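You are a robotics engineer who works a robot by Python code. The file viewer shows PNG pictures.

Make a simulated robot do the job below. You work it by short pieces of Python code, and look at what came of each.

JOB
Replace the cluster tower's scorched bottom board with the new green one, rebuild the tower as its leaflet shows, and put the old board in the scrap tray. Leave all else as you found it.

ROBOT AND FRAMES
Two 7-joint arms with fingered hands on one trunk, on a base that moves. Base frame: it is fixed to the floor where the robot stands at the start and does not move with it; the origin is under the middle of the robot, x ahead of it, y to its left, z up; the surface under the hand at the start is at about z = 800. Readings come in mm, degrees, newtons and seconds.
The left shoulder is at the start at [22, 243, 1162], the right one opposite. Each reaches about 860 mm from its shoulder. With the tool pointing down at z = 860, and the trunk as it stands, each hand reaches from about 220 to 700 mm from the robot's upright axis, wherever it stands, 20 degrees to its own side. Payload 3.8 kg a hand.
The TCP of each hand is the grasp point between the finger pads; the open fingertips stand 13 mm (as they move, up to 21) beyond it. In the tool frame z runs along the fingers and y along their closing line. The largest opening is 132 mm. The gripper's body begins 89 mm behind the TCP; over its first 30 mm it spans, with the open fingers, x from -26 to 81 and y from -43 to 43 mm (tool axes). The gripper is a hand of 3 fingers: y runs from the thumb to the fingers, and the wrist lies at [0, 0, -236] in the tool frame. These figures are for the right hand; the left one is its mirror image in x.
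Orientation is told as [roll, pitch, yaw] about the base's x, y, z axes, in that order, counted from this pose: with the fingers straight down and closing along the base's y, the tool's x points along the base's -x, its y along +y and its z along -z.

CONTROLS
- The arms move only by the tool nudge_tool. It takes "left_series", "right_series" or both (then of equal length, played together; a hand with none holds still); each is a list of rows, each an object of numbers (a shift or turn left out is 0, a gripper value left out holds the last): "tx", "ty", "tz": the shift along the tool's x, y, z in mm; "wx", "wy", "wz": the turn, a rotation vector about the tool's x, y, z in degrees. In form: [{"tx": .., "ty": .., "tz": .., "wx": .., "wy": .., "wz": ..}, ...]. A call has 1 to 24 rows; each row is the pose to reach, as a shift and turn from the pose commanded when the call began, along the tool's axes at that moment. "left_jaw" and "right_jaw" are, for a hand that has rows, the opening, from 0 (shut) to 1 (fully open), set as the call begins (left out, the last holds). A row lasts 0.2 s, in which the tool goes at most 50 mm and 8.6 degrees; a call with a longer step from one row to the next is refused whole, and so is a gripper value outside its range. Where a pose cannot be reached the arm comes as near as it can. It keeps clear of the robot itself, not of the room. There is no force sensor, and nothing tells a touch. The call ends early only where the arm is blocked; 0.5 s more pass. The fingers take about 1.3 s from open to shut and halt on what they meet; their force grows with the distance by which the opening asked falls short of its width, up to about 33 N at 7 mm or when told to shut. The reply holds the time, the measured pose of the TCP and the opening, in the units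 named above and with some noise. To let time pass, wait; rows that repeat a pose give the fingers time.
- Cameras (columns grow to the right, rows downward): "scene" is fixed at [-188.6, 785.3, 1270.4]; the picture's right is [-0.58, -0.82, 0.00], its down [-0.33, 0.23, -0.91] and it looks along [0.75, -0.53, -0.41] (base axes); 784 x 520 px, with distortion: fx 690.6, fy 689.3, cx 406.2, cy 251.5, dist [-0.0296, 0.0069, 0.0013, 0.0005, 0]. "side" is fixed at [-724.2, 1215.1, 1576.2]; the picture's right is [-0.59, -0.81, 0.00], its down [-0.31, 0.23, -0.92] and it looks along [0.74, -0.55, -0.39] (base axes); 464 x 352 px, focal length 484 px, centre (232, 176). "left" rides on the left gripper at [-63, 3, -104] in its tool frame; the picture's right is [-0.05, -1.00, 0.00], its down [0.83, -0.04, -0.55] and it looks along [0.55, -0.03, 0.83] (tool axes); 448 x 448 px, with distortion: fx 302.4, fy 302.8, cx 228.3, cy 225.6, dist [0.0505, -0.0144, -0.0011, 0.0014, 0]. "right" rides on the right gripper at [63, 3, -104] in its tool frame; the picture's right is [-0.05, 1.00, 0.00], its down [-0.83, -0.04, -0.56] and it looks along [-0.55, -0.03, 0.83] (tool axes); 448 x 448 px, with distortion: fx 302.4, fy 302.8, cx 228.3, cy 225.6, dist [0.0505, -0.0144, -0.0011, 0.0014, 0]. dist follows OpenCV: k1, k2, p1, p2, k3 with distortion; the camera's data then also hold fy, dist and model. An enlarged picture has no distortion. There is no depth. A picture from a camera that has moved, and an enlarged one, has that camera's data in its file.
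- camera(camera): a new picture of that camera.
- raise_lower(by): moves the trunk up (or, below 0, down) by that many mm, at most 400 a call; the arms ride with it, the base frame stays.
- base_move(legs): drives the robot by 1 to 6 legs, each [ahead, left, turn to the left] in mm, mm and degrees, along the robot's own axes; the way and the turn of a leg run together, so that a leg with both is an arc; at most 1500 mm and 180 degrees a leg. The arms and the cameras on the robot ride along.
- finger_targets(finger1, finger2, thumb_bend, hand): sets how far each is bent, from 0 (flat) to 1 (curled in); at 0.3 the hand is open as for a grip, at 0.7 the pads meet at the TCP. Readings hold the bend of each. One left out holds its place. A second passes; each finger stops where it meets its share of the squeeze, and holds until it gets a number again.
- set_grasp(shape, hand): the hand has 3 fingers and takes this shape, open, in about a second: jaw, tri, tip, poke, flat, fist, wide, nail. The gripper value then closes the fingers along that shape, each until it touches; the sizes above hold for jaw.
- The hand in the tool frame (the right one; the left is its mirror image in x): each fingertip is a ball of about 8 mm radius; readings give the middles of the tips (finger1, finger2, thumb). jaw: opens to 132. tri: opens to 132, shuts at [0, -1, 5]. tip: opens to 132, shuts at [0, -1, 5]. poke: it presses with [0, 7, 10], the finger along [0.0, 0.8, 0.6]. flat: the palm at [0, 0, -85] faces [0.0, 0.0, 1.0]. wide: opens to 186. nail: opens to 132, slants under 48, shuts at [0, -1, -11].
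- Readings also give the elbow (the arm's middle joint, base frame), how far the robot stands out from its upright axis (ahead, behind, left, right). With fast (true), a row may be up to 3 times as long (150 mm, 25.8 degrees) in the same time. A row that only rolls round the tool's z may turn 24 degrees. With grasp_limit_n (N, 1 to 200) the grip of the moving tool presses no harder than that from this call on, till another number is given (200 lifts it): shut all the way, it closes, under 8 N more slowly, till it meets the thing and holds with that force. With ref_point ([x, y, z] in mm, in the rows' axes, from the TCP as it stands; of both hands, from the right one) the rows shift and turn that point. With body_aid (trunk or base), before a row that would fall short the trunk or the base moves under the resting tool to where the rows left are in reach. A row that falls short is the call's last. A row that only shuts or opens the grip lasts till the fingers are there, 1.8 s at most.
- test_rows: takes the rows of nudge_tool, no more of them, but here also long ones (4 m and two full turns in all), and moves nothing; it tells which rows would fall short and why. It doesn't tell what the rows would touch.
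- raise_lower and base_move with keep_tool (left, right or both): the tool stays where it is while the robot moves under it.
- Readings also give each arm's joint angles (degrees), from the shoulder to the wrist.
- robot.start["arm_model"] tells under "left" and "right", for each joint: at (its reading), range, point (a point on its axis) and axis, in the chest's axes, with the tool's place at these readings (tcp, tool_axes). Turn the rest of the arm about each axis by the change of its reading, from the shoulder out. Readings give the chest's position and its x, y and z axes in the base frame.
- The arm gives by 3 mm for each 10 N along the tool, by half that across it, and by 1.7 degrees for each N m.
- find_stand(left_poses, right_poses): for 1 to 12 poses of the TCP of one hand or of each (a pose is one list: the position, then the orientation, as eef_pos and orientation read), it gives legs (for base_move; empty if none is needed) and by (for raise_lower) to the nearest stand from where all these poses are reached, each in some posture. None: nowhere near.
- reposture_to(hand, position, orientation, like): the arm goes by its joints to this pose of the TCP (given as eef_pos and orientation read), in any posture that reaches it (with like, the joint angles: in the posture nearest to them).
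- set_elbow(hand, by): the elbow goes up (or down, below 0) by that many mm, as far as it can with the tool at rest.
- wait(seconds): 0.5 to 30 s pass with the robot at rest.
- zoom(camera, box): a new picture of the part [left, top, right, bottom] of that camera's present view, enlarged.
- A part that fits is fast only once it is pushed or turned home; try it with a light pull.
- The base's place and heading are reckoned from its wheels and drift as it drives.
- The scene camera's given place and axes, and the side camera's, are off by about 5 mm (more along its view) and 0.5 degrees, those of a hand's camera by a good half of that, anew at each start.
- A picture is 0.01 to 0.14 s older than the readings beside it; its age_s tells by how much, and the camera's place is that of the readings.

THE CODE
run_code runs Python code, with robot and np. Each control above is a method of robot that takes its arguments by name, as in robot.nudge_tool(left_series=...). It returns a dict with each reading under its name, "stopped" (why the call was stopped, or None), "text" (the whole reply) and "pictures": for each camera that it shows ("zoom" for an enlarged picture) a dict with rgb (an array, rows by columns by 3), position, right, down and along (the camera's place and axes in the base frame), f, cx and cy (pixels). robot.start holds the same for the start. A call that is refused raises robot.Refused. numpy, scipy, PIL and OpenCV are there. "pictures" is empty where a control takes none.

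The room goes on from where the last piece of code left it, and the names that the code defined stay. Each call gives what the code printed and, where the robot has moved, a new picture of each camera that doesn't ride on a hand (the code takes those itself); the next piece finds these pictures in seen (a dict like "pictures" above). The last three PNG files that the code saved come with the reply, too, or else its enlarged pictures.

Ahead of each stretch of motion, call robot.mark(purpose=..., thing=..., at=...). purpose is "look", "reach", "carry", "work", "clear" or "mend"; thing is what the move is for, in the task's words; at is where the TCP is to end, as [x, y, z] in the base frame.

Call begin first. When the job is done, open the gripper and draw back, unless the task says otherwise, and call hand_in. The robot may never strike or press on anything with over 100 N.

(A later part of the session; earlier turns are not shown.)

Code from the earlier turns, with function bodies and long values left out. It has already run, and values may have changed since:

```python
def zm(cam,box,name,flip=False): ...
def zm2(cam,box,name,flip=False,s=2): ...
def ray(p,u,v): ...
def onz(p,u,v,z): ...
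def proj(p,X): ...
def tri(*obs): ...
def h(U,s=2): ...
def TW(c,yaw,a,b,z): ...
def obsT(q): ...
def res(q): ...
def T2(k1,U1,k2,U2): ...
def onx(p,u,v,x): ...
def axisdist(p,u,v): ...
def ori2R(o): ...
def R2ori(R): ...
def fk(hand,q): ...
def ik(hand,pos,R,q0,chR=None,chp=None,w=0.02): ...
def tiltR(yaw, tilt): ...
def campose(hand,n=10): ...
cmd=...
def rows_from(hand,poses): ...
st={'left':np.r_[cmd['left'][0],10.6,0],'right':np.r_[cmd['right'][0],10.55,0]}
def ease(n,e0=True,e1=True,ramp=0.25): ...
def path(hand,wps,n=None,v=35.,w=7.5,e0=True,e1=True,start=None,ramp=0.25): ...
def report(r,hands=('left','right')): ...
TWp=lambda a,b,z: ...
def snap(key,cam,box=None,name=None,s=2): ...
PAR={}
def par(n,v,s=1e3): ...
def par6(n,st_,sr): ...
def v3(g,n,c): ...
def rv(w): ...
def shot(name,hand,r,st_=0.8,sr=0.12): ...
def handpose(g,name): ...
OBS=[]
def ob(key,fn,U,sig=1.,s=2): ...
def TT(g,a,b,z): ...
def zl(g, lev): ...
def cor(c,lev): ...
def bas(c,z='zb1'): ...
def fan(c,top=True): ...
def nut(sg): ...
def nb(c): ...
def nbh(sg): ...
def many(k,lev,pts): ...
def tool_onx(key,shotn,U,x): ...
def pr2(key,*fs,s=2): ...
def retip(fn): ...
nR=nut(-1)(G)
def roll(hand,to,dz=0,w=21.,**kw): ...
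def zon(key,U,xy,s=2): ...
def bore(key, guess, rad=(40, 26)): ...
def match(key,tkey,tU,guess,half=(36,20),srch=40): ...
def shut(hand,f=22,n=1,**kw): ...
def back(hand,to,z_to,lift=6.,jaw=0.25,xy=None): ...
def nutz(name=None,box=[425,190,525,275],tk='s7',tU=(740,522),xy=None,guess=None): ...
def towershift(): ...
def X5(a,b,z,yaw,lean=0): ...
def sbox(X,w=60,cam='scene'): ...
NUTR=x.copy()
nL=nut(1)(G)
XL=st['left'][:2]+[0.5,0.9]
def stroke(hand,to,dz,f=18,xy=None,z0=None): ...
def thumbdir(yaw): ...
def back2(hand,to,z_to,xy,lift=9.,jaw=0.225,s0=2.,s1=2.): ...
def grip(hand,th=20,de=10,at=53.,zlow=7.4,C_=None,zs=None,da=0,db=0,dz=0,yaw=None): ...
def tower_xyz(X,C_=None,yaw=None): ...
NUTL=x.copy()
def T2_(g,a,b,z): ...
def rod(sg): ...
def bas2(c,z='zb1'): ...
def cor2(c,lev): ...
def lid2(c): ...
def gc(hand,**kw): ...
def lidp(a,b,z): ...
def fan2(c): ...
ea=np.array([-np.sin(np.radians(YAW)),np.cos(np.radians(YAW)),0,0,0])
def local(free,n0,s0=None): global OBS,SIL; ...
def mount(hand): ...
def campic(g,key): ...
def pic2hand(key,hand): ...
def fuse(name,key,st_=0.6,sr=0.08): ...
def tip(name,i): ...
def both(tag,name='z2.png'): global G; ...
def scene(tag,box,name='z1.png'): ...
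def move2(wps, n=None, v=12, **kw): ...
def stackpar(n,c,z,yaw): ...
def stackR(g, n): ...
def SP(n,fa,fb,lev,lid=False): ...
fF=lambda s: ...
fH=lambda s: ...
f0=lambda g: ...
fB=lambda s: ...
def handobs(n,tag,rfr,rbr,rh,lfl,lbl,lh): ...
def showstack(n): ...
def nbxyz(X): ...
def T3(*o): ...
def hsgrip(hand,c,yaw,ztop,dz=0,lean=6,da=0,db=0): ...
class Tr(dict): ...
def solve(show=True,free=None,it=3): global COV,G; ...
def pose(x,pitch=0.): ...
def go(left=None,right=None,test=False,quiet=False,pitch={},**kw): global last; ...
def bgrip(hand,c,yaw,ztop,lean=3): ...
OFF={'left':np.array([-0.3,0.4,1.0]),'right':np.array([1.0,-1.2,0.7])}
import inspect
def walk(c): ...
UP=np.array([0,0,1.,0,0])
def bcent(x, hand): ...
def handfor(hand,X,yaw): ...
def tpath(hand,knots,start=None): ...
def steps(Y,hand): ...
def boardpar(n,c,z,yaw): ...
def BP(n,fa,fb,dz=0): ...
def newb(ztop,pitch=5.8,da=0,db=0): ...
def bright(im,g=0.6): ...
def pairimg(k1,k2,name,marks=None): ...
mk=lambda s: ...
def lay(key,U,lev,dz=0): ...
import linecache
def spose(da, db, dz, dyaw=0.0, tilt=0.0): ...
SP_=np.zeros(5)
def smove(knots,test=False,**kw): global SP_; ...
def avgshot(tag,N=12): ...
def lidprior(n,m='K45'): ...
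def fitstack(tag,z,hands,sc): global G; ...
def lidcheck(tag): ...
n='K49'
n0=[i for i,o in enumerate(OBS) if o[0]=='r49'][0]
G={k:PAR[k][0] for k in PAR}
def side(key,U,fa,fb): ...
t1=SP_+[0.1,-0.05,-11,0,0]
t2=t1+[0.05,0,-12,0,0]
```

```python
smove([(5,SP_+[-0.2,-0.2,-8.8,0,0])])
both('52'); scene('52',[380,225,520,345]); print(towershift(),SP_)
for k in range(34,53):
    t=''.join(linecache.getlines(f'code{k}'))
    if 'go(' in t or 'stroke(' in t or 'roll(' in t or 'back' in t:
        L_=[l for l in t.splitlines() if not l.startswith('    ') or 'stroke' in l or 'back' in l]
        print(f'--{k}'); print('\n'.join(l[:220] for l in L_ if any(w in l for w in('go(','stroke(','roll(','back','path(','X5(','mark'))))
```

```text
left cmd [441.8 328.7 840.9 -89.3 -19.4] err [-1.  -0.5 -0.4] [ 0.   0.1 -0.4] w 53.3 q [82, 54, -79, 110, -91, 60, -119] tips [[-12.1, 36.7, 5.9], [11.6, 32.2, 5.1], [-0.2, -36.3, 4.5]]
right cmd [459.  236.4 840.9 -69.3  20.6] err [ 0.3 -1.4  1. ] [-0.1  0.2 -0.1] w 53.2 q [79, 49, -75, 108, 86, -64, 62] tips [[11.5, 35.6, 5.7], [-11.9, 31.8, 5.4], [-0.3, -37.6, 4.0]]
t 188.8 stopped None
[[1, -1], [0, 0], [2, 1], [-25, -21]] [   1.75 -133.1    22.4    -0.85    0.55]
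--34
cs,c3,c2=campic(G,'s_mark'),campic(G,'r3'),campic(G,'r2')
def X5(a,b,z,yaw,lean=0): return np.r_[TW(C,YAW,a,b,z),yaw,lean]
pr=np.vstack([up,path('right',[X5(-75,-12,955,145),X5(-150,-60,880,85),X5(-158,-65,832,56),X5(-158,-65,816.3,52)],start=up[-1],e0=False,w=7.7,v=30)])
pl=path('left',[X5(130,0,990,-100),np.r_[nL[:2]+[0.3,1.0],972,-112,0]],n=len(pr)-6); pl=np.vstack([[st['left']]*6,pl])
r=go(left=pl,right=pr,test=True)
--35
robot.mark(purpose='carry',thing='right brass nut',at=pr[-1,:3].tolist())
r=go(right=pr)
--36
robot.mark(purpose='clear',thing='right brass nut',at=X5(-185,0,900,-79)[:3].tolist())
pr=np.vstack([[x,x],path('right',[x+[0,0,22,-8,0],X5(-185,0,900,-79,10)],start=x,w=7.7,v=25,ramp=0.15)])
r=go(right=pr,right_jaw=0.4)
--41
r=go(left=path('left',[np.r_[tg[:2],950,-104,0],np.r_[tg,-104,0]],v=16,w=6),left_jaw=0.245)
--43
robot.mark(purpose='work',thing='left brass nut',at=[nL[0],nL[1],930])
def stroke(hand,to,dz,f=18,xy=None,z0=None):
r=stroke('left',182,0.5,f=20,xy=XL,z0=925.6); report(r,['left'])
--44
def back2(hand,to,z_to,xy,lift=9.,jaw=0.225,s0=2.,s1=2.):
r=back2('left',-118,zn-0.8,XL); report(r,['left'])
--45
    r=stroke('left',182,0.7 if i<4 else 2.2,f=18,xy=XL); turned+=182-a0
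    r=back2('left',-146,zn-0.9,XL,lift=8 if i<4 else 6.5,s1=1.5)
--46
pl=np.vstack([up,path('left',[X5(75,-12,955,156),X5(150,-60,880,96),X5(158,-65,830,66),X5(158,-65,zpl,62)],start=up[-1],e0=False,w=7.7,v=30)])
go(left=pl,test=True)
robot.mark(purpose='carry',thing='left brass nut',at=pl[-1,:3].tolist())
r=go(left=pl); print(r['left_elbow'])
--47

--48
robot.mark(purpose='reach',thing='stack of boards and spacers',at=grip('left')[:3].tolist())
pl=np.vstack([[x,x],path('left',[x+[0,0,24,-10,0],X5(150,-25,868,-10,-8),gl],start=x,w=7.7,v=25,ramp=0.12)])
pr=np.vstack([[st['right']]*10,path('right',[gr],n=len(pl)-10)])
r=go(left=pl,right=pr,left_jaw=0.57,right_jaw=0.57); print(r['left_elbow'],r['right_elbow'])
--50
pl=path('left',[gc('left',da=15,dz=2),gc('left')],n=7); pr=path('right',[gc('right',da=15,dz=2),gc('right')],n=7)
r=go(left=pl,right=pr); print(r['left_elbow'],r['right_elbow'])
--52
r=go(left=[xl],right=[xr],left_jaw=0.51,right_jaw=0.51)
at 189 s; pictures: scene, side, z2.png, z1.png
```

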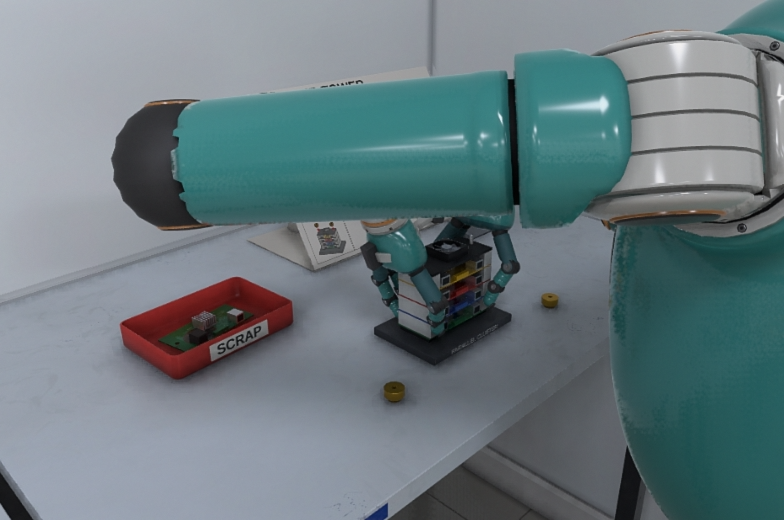

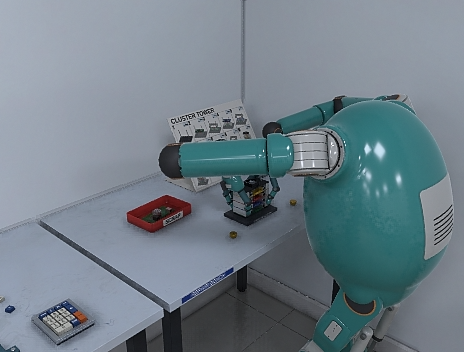

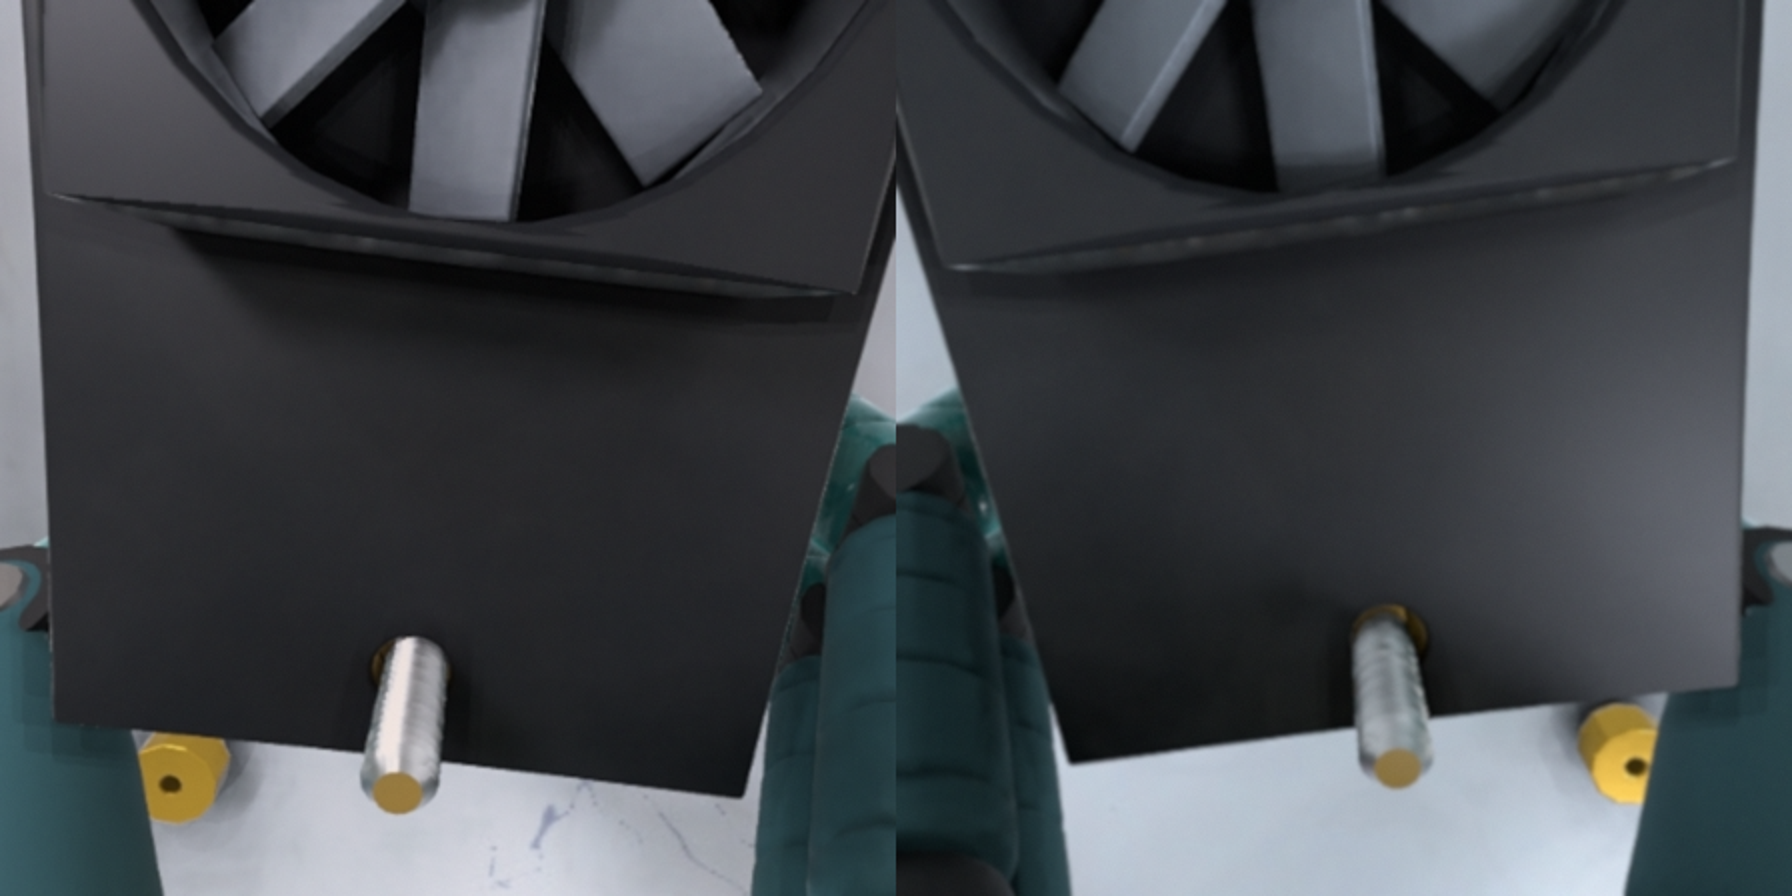

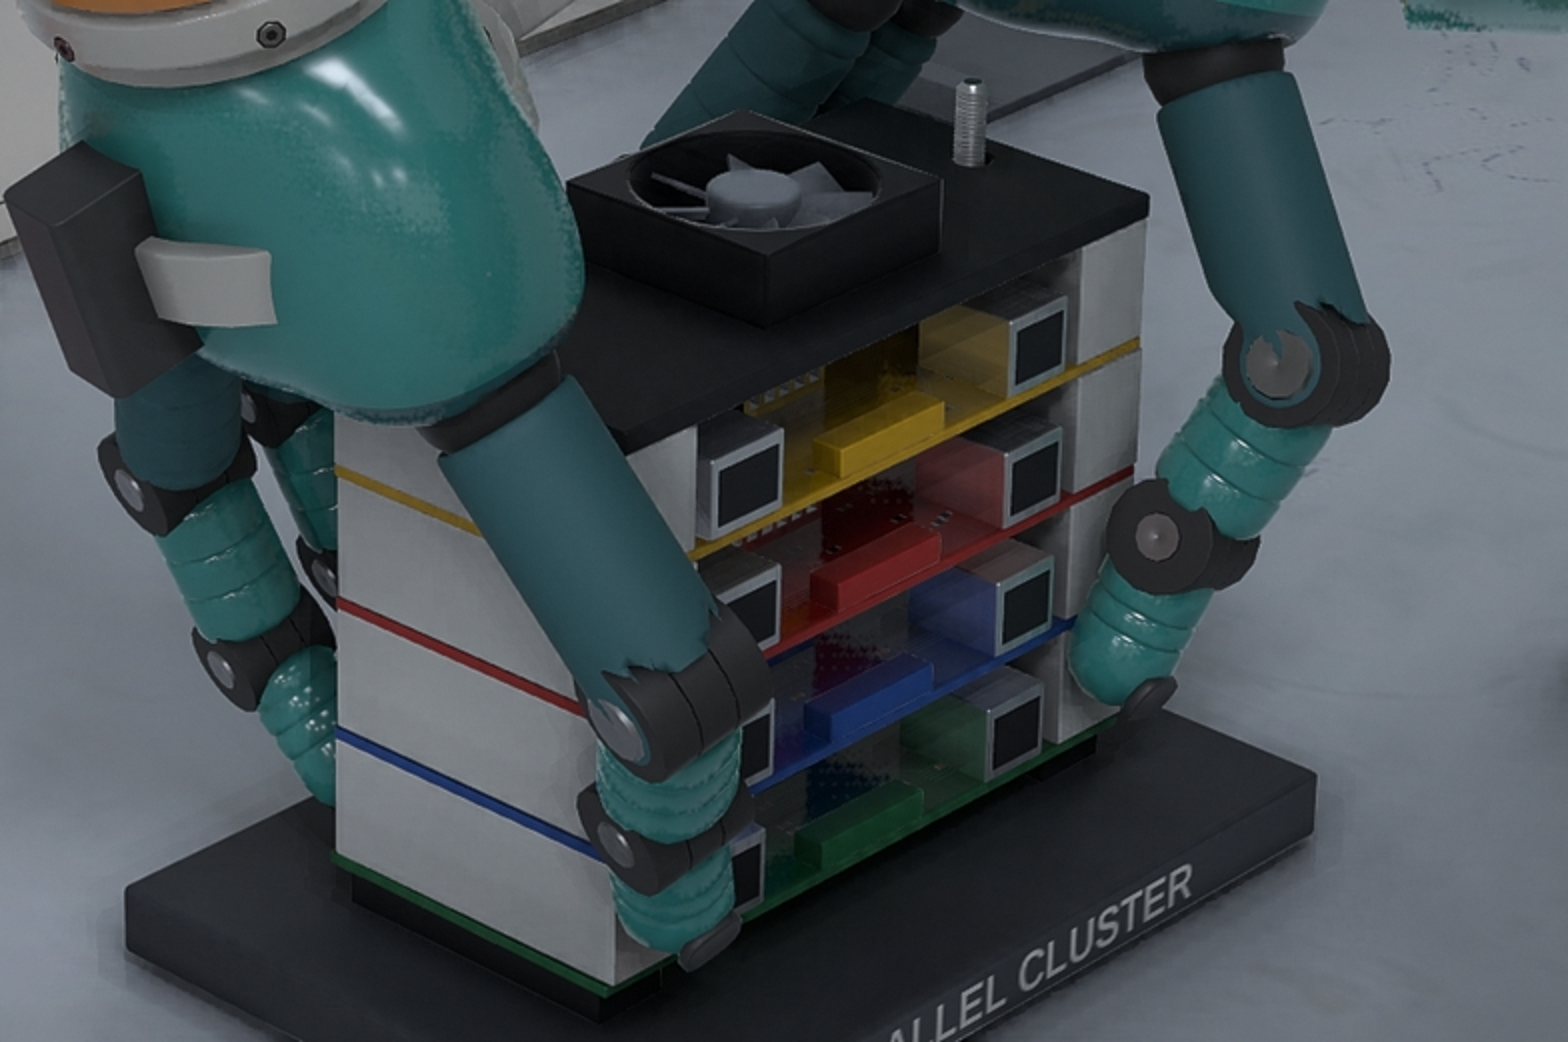

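```python
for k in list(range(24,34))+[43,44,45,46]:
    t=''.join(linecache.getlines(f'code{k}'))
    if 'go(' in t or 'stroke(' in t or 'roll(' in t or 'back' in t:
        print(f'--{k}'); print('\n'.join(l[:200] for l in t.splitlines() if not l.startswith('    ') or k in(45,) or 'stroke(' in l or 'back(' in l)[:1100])
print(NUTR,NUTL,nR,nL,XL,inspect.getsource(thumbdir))
scene('52nl',[364,370,424,410],'z1.png'); scene('52nr',[520,280,580,320],'z3.png')
```

```text
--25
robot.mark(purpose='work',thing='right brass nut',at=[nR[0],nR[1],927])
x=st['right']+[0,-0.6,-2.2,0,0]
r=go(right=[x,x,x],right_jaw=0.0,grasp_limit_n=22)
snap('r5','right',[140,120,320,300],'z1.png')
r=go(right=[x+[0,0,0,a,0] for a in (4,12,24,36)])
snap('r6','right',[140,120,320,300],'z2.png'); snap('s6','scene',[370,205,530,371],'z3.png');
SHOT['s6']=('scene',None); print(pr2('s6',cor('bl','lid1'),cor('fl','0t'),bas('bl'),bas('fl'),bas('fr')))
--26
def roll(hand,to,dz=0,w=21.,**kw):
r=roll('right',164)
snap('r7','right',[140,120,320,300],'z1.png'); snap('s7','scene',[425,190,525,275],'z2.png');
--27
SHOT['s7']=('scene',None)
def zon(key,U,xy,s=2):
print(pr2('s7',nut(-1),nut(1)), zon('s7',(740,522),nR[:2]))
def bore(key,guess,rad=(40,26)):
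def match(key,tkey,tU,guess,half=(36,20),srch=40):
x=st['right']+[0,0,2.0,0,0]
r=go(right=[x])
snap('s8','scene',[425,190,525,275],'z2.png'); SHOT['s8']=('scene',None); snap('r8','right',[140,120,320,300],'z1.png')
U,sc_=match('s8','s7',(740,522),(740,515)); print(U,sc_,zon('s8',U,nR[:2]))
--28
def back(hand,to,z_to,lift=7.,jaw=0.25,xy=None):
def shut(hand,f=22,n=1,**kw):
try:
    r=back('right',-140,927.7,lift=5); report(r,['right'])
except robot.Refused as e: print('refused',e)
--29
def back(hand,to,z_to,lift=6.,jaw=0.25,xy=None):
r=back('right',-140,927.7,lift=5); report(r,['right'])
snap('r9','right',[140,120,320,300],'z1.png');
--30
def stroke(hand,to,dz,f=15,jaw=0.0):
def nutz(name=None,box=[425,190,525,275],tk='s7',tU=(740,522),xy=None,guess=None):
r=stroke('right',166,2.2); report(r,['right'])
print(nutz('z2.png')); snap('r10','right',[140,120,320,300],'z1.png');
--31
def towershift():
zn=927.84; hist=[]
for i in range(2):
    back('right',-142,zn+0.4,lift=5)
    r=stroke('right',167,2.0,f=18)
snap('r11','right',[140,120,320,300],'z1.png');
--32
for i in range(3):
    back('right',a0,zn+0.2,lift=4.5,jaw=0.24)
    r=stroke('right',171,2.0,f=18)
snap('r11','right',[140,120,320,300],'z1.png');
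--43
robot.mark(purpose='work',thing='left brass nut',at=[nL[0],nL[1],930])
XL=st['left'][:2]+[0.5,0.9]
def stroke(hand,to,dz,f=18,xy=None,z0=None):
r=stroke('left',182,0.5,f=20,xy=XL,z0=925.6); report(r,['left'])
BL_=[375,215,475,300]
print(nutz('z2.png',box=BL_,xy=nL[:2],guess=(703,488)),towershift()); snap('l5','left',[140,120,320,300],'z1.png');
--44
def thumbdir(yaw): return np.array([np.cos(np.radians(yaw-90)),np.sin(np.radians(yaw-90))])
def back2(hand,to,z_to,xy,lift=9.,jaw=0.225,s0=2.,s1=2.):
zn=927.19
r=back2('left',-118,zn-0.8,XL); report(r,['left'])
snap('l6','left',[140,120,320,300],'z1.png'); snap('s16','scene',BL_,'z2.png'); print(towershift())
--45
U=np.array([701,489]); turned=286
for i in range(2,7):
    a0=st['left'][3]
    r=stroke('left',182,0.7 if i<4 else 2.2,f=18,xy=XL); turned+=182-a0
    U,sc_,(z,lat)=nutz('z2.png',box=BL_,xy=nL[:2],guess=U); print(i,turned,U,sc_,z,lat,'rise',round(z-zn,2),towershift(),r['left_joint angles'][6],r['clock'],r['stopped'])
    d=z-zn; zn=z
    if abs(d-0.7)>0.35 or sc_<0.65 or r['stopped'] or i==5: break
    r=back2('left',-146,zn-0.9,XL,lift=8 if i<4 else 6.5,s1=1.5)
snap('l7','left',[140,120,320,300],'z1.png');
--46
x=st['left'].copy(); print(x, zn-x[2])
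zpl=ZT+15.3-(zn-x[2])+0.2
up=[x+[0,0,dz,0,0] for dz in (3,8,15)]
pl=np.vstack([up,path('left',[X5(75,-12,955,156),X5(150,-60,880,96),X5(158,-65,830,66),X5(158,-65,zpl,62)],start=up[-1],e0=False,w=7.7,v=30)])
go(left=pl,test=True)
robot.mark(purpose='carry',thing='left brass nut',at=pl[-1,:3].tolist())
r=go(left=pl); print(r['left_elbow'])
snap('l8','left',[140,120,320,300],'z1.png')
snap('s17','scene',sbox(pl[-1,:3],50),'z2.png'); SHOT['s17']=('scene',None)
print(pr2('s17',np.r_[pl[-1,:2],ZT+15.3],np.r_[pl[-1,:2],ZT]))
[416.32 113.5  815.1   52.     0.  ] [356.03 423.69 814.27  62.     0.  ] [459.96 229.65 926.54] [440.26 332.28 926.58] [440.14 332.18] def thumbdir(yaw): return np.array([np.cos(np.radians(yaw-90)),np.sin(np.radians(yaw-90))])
at 189 s; pictures: z1.png, z3.png
```

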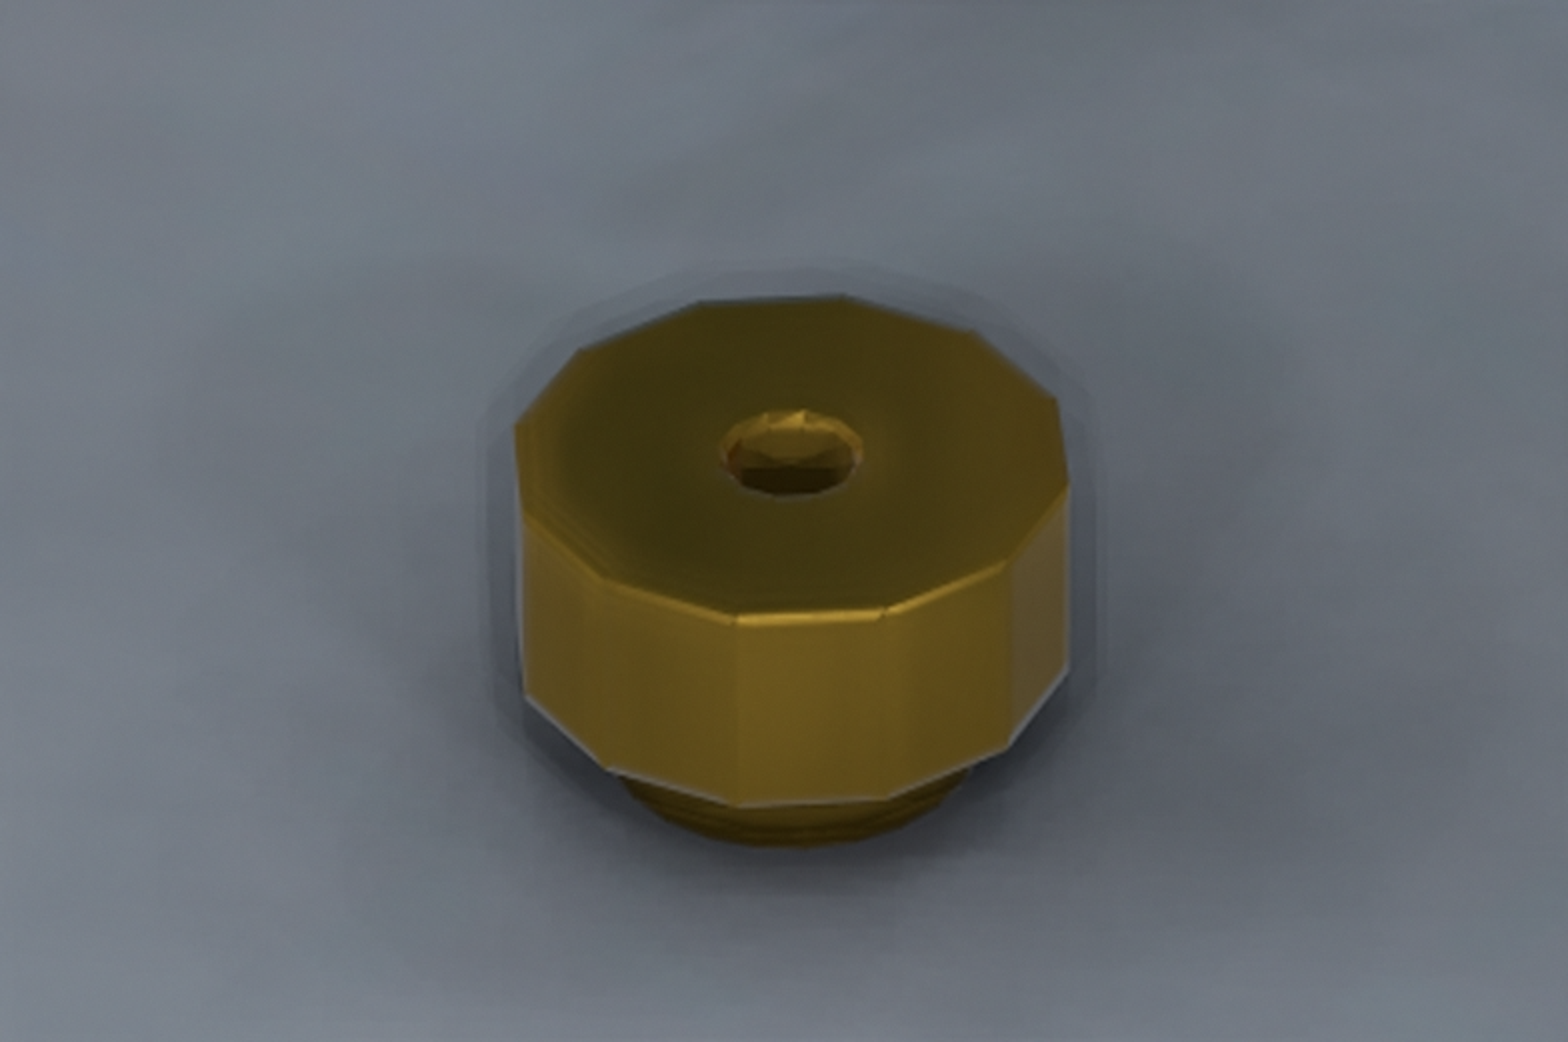

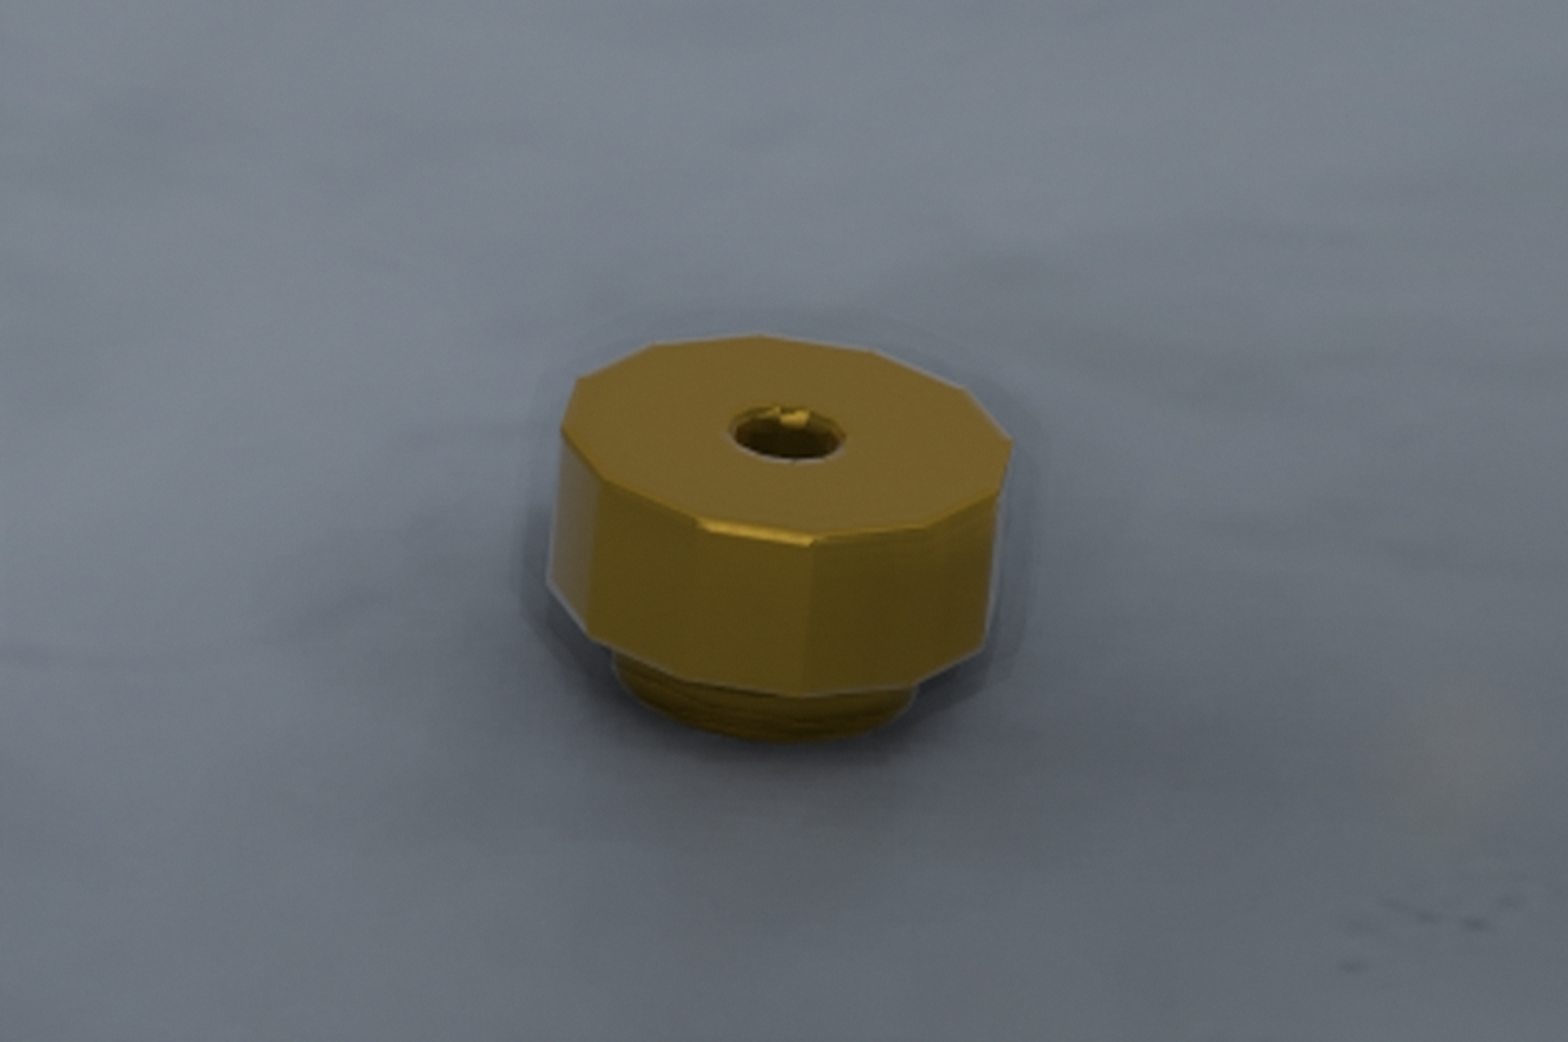

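```python
n0=len(OBS)
handobs_lid=lambda g:None
for nm,c in(('KNL',NUTL),('KNR',NUTR)):
    par(nm+'x',c[0]);par(nm+'y',c[1]);par(nm+'z',815.3,0.35)
NP=lambda nm:(lambda g:np.array([g[nm+'x'],g[nm+'y'],g[nm+'z']]))
ob('s52nl',NP('KNL'),(792,453),3); ob('s52nr',NP('KNR'),(787,432),3)
ob('r52',NP('KNR'),(171,784),1); ob('l52',NP('KNL'),(741,766),1); ob('r51',NP('KNR'),(182,766),1); ob('l51',NP('KNL'),(727,742),1)
ob('r52',rod(-1),(398,792),1.5); ob('l52',rod(1),(501,768),1.5); ob('r51',rod(-1),(399,720),1.5); ob('l51',rod(1),(496,672),1.5); ob('r38',NP('KNR'),(331,603),1); ob('r39',NP('KNR'),(334,622),1); ob('r40',NP('KNR'),(310,826),1); ob('l36',NP('KNL'),(1488-896,730),1)
G={k:PAR[k][0] for k in PAR}
local(lambda k:k.startswith('KN') or k[:4] in('R52_','L52_','R51_','L51_','L36_'),n0)
NLp=NP('KNL')(G); NRp=NP('KNR')(G); print(NLp,NRp,tower_xyz(NLp),tower_xyz(NRp))
for hd,sh in(('left','L52'),('right','R52')):
    p,R=handpose(G,sh); print(hd,'actual-cmd',(p-cmd[hd][0]).round(2))
PKL=np.r_[NLp[:2]-[-0.2,0.3],815.3,60,0]; PKR=np.r_[NRp[:2]-[0.8,-1.3],815.4,56,0]
xl=st['left'].copy(); xr=st['right'].copy()
YL=tpath('left',[(2,xl+0.3*UP),(6,xl+42*ea+12*UP+[0,0,0,3,0]),(9,X5(128,-14,864,-66,-14)),(14,X5(155,-55,866,-28,-3)),(24,np.r_[PKL[:2],838,44,0])])
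YR=tpath('right',[(2,xr+0.3*UP),(6,xr-42*ea+12*UP+[0,0,0,3,0]),(9,X5(-128,-14,864,-48,14)),(14,X5(-155,-55,866,-13,3)),(24,np.r_[PKR[:2],838,44,0])])
print(steps(YL,'left'),steps(YR,'right')); print(np.c_[tower_xyz(YL[:,:3]),YL[:,3:],tower_xyz(YR[:,:3]),YR[:,3:]].round(0))
```

```text
res [('s52nl', [0.3, -1.3]), ('s52nr', [-0.2, -0.1]), ('r52', [-0.2, 0.4]), ('l52', [0.2, 0.7]), ('r51', [0.3, 0.0]), ('l51', [-0.1, -0.1]), ('r52', [-0.3, 0.1]), ('l52', [-0.1, -0.1]), ('r51', [-0.6, -0.7]), ('l51', [-0.5, -0.3]), ('r38', [0.6, -0.3]), ('r39', [-0.1, -0.7]), ('r40', [-0.6, 0.3]), ('l36', [0.2, 0.1])]
[356.1  425.14 815.15] [416.03 112.53 815.28] [159.2  -64.95 815.15] [-159.1   -64.46  815.28]
left actual-cmd [-0.34 -0.23 -0.01]
right actual-cmd [ 0.95 -1.95  1.44]
([0.0, 0.0, 5.0, 11.0, 14.0, 13.0, 14.0, 16.0, 13.0, 11.0, 12.0, 12.0, 9.0, 5.0, 2.0, 3.0, 4.0, 4.0, 4.0, 4.0, 4.0, 3.0, 2.0, 1.0], np.float64(9.6)) ([0.0, 0.0, 5.0, 11.0, 14.0, 14.0, 15.0, 17.0, 13.0, 11.0, 12.0, 12.0, 10.0, 5.0, 2.0, 3.0, 3.0, 4.0, 4.0, 4.0, 4.0, 3.0, 2.0, 1.0], np.float64(7.8))
[[  48.    1.  841.  -89.  -19.  -45.    1.  841.  -69.   21.]
 [  48.    1.  841.  -89.  -19.  -45.    1.  841.  -69.   21.]
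 [  53.    1.  843.  -89.  -19.  -50.    1.  843.  -69.   21.]
 [  64.    2.  846.  -88.  -19.  -60.    2.  846.  -68.   21.]
 [  78.    2.  849.  -88.  -19.  -74.    2.  849.  -68.   21.]
 [  90.    1.  853.  -86.  -19.  -87.    1.  853.  -66.   21.]
 [ 104.   -2.  857.  -82.  -18. -101.   -3.  857.  -62.   19.]
 [ 118.   -7.  862.  -74.  -16. -116.   -8.  862.  -55.   17.]
 [ 128.  -14.  864.  -66.  -14. -128.  -14.  864.  -48.   14.]
 [ 135.  -22.  865.  -59.  -12. -136.  -21.  865.  -41.   12.]
 [ 142.  -32.  865.  -51.   -9. -143.  -31.  865.  -34.    9.]
 [ 148.  -42.  866.  -43.   -6. -149.  -42.  866.  -27.    6.]
 [ 153.  -51.  866.  -36.   -4. -153.  -50.  866.  -20.    4.]
 [ 155.  -55.  866.  -28.   -3. -155.  -55.  866.  -13.    3.]
 [ 156.  -57.  865.  -20.   -2. -156.  -57.  865.   -6.    2.]
 [ 156.  -58.  863.  -11.   -2. -156.  -59.  863.    1.    2.]
 [ 157.  -60.  860.   -2.   -2. -156.  -60.  860.    9.    2.]
 [ 157.  -61.  856.    8.   -1. -157.  -61.  856.   16.    1.]
 [ 158.  -62.  852.   17.   -1. -157.  -62.  852.   23.    1.]
 [ 158.  -63.  848.   26.   -1. -157.  -63.  848.   30.    1.]
 [ 159.  -64.  844.   33.   -0. -157.  -64.  844.   36.    0.]
 [ 159.  -64.  841.   39.   -0. -158.  -65.  841.   40.    0.]
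 [ 159.  -65.  839.   43.   -0. -158.  -65.  839.   43.    0.]
 [ 159.  -65.  838.   44.   -0. -158.  -65.  838.   44.    0.]]
at 189 s; pictures: none, as the robot has not moved
```

```python
def yawprof(y0,y1,n,k0=0,r0=2,r1=2):
    v=np.zeros(n); m=n-k0; t=np.arange(m)+1.
    v[k0:]=np.minimum(1,np.minimum(t/(r0+1),(m+1-t)/(r1+1))); return y0+(y1-y0)*np.cumsum(v)/v.sum()
YL=tpath('left',[(2,xl+0.3*UP),(6,xl+42*ea+12*UP),(10,X5(133,-19,862,0,-12)),(14,X5(154,-54,858,0,-4)),(19,np.r_[PKL[:2],838,0,0])]); YL[:,3]=yawprof(xl[3],2,19,5,2,1)
YR=tpath('right',[(2,xr+0.3*UP),(6,xr-42*ea+12*UP),(10,X5(-133,-19,862,0,12)),(14,X5(-154,-54,858,0,4)),(19,np.r_[PKR[:2],838,0,0])]); YR[:,3]=yawprof(xr[3],21,19,5,2,1)
print(steps(YL,'left'),steps(YR,'right'))
r=go(left=YL,right=YR,test=True)
if 'every row is in reach' in r['text']:
    robot.mark(purpose='clear',thing='stack seated on the rods; on to the brass nuts',at=YL[-1,:3].tolist())
    go(left=YL,right=YR,left_jaw=0.56,right_jaw=0.56,grasp_limit_n=12)
both('53'); scene('53',[380,225,520,365]); print(towershift())
```

```text
([0.0, 0.0, 5.0, 12.0, 14.0, 13.0, 12.0, 13.0, 13.0, 11.0, 11.0, 12.0, 11.0, 7.0, 5.0, 6.0, 6.0, 5.0, 2.0], np.float64(7.7)) ([0.0, 0.0, 5.0, 11.0, 14.0, 13.0, 13.0, 14.0, 13.0, 11.0, 11.0, 12.0, 11.0, 7.0, 5.0, 6.0, 6.0, 5.0, 2.0], np.float64(7.7))
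19 rows: every row is in reach
left fingertips at the last pose, as now bent (base frame): [[367.0, 461.0, 832.0], [343.0, 456.0, 833.0], [357.0, 389.0, 834.0]]
right fingertips at the last pose, as now bent (base frame): [[392.0, 142.0, 833.0], [416.0, 147.0, 834.0], [429.0, 78.0, 835.0]]
left cmd [356.3 424.8 838.    2.    0. ] err [-0.5  0.7  0.7] [-0.1 -0.1  0.1] w 74.1 q [79, 64, -80, 129, -105, 77, -15] tips [[-11.8, 44.7, 6.3], [11.3, 45.0, 5.3], [0.6, -45.7, 3.6]]
right cmd [415.2 113.8 838.   21.    0. ] err [-0.3 -1.3 -0.3] [-0.1 -0.1 -0.2] w 74.4 q [83, 59, -84, 127, 76, -76, -13] tips [[11.9, 44.3, 6.3], [-11.8, 45.0, 6.2], [-0.1, -45.9, 3.7]]
t 194.1 stopped None
[[-11, 23], [25, 2], [2, 1], [25, -4]]
at 194 s; pictures: scene, side, z2.png, z1.png
```

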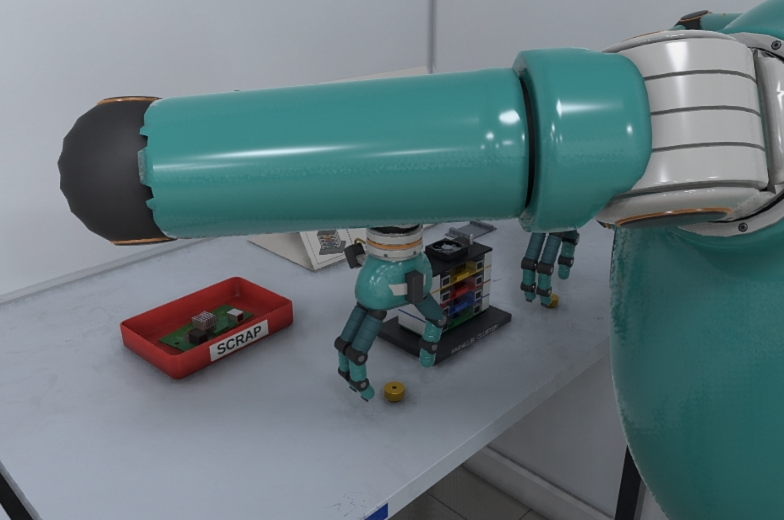

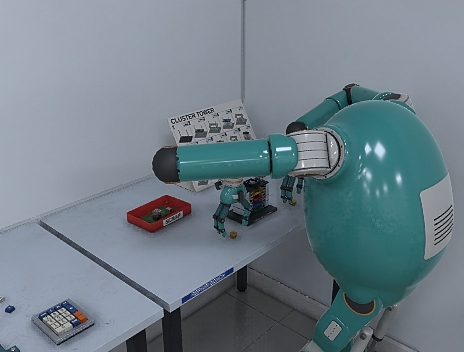

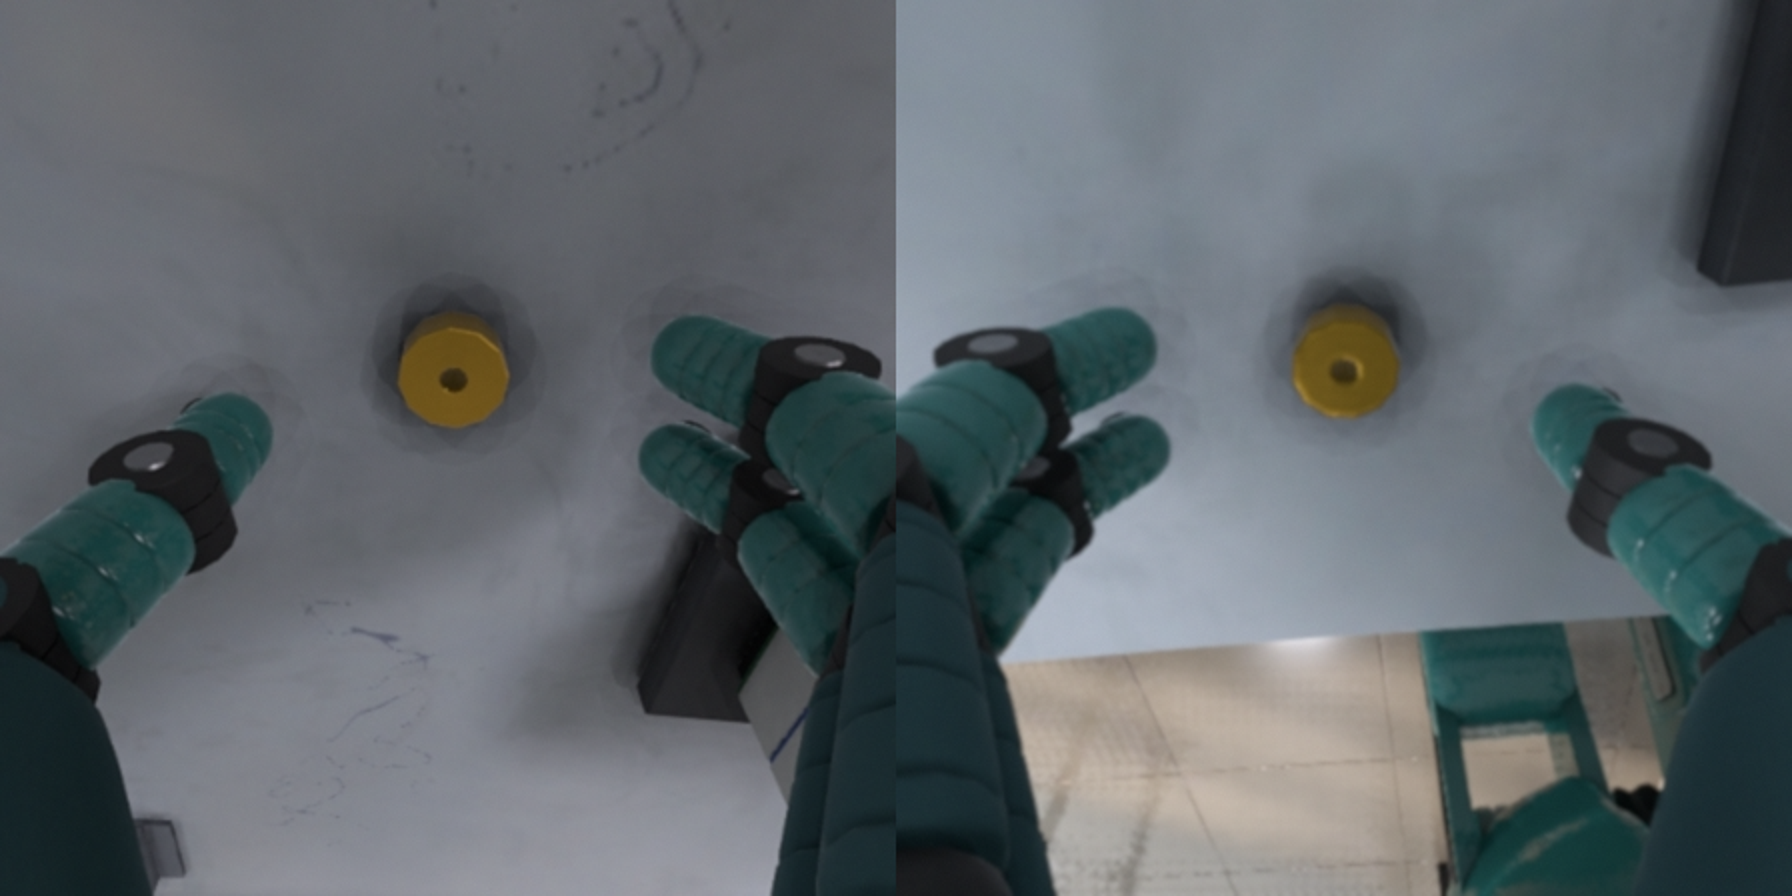

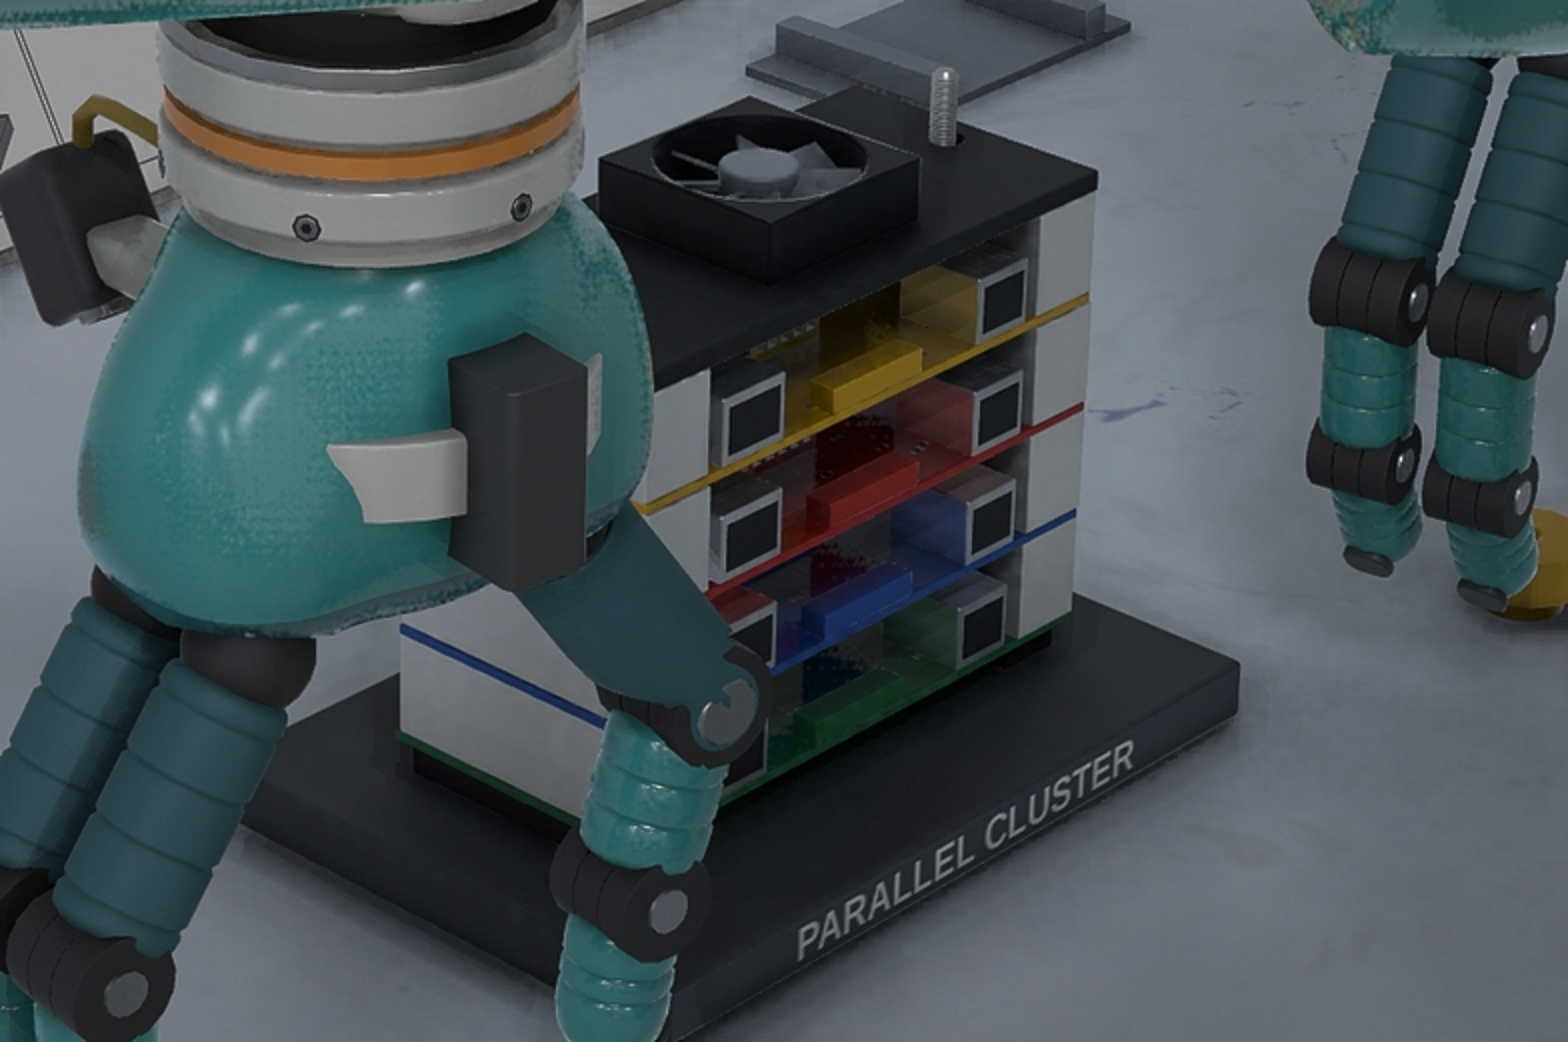

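```python
n0=len(OBS)
ob('r53',NP('KNR'),(453.5,380),.7); ob('l53',NP('KNL'),(450,371),.7); ob('r53',bas2('br'),(646,713),1.5); ob('l53',bas2('fl'),(1724-896,284),1.5)
G={k:PAR[k][0] for k in PAR}
local(lambda k:k[:4] in('R53_','L53_'),n0)
for hd,sh in(('left','L53'),('right','R53')):
    p,R=handpose(G,sh); OFF[hd]=p-cmd[hd][0]; print(hd,'actual-cmd',OFF[hd].round(2))
PKL=np.r_[NLp+[0,0,0.5]-OFF['left']*[1,1,0.7],32,0]; PKR=np.r_[NRp+[0,0,0.5]-OFF['right']*[1,1,0.7],50,0]
YL=tpath('left',[(6,PKL)]); YR=tpath('right',[(6,PKR)]); print(steps(YL,'left'),steps(YR,'right'))
robot.mark(purpose='reach',thing='brass nuts',at=PKL[:3].tolist())
go(left=YL,right=YR,left_jaw=0.27,right_jaw=0.27)
both('54')
```

```text
res [('r53', [-0.2, 0.0]), ('l53', [0.9, -0.6]), ('r53', [0.7, 1.2]), ('l53', [-0.9, 1.1])]
left actual-cmd [-0.82 -0.47  0.61]
right actual-cmd [ 1.   -0.24 -0.08]
([2.0, 4.0, 5.0, 5.0, 4.0, 2.0], np.float64(7.2)) ([2.0, 4.0, 5.0, 5.0, 4.0, 2.0], np.float64(7.0))
left cmd [356.9 425.6 815.2  32.    0. ] err [-0.6 -0.9 -1.1] [ 0.1  0.2 -0. ] w 35.2 q [74, 62, -78, 127, -109, 78, 14] tips [[-11.9, 25.0, 4.9], [12.1, 25.3, 5.1], [-0.3, -25.8, 3.8]]
right cmd [415.  112.8 815.8  50.    0. ] err [0.4 0.3 0.3] [-0.1 -0.   0. ] w 34.4 q [83, 58, -88, 126, 73, -74, -42] tips [[12.1, 25.2, 4.6], [-11.9, 26.1, 5.5], [-0.1, -26.2, 3.9]]
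t 195.8 stopped None
at 196 s; pictures: scene, side, z2.png
```

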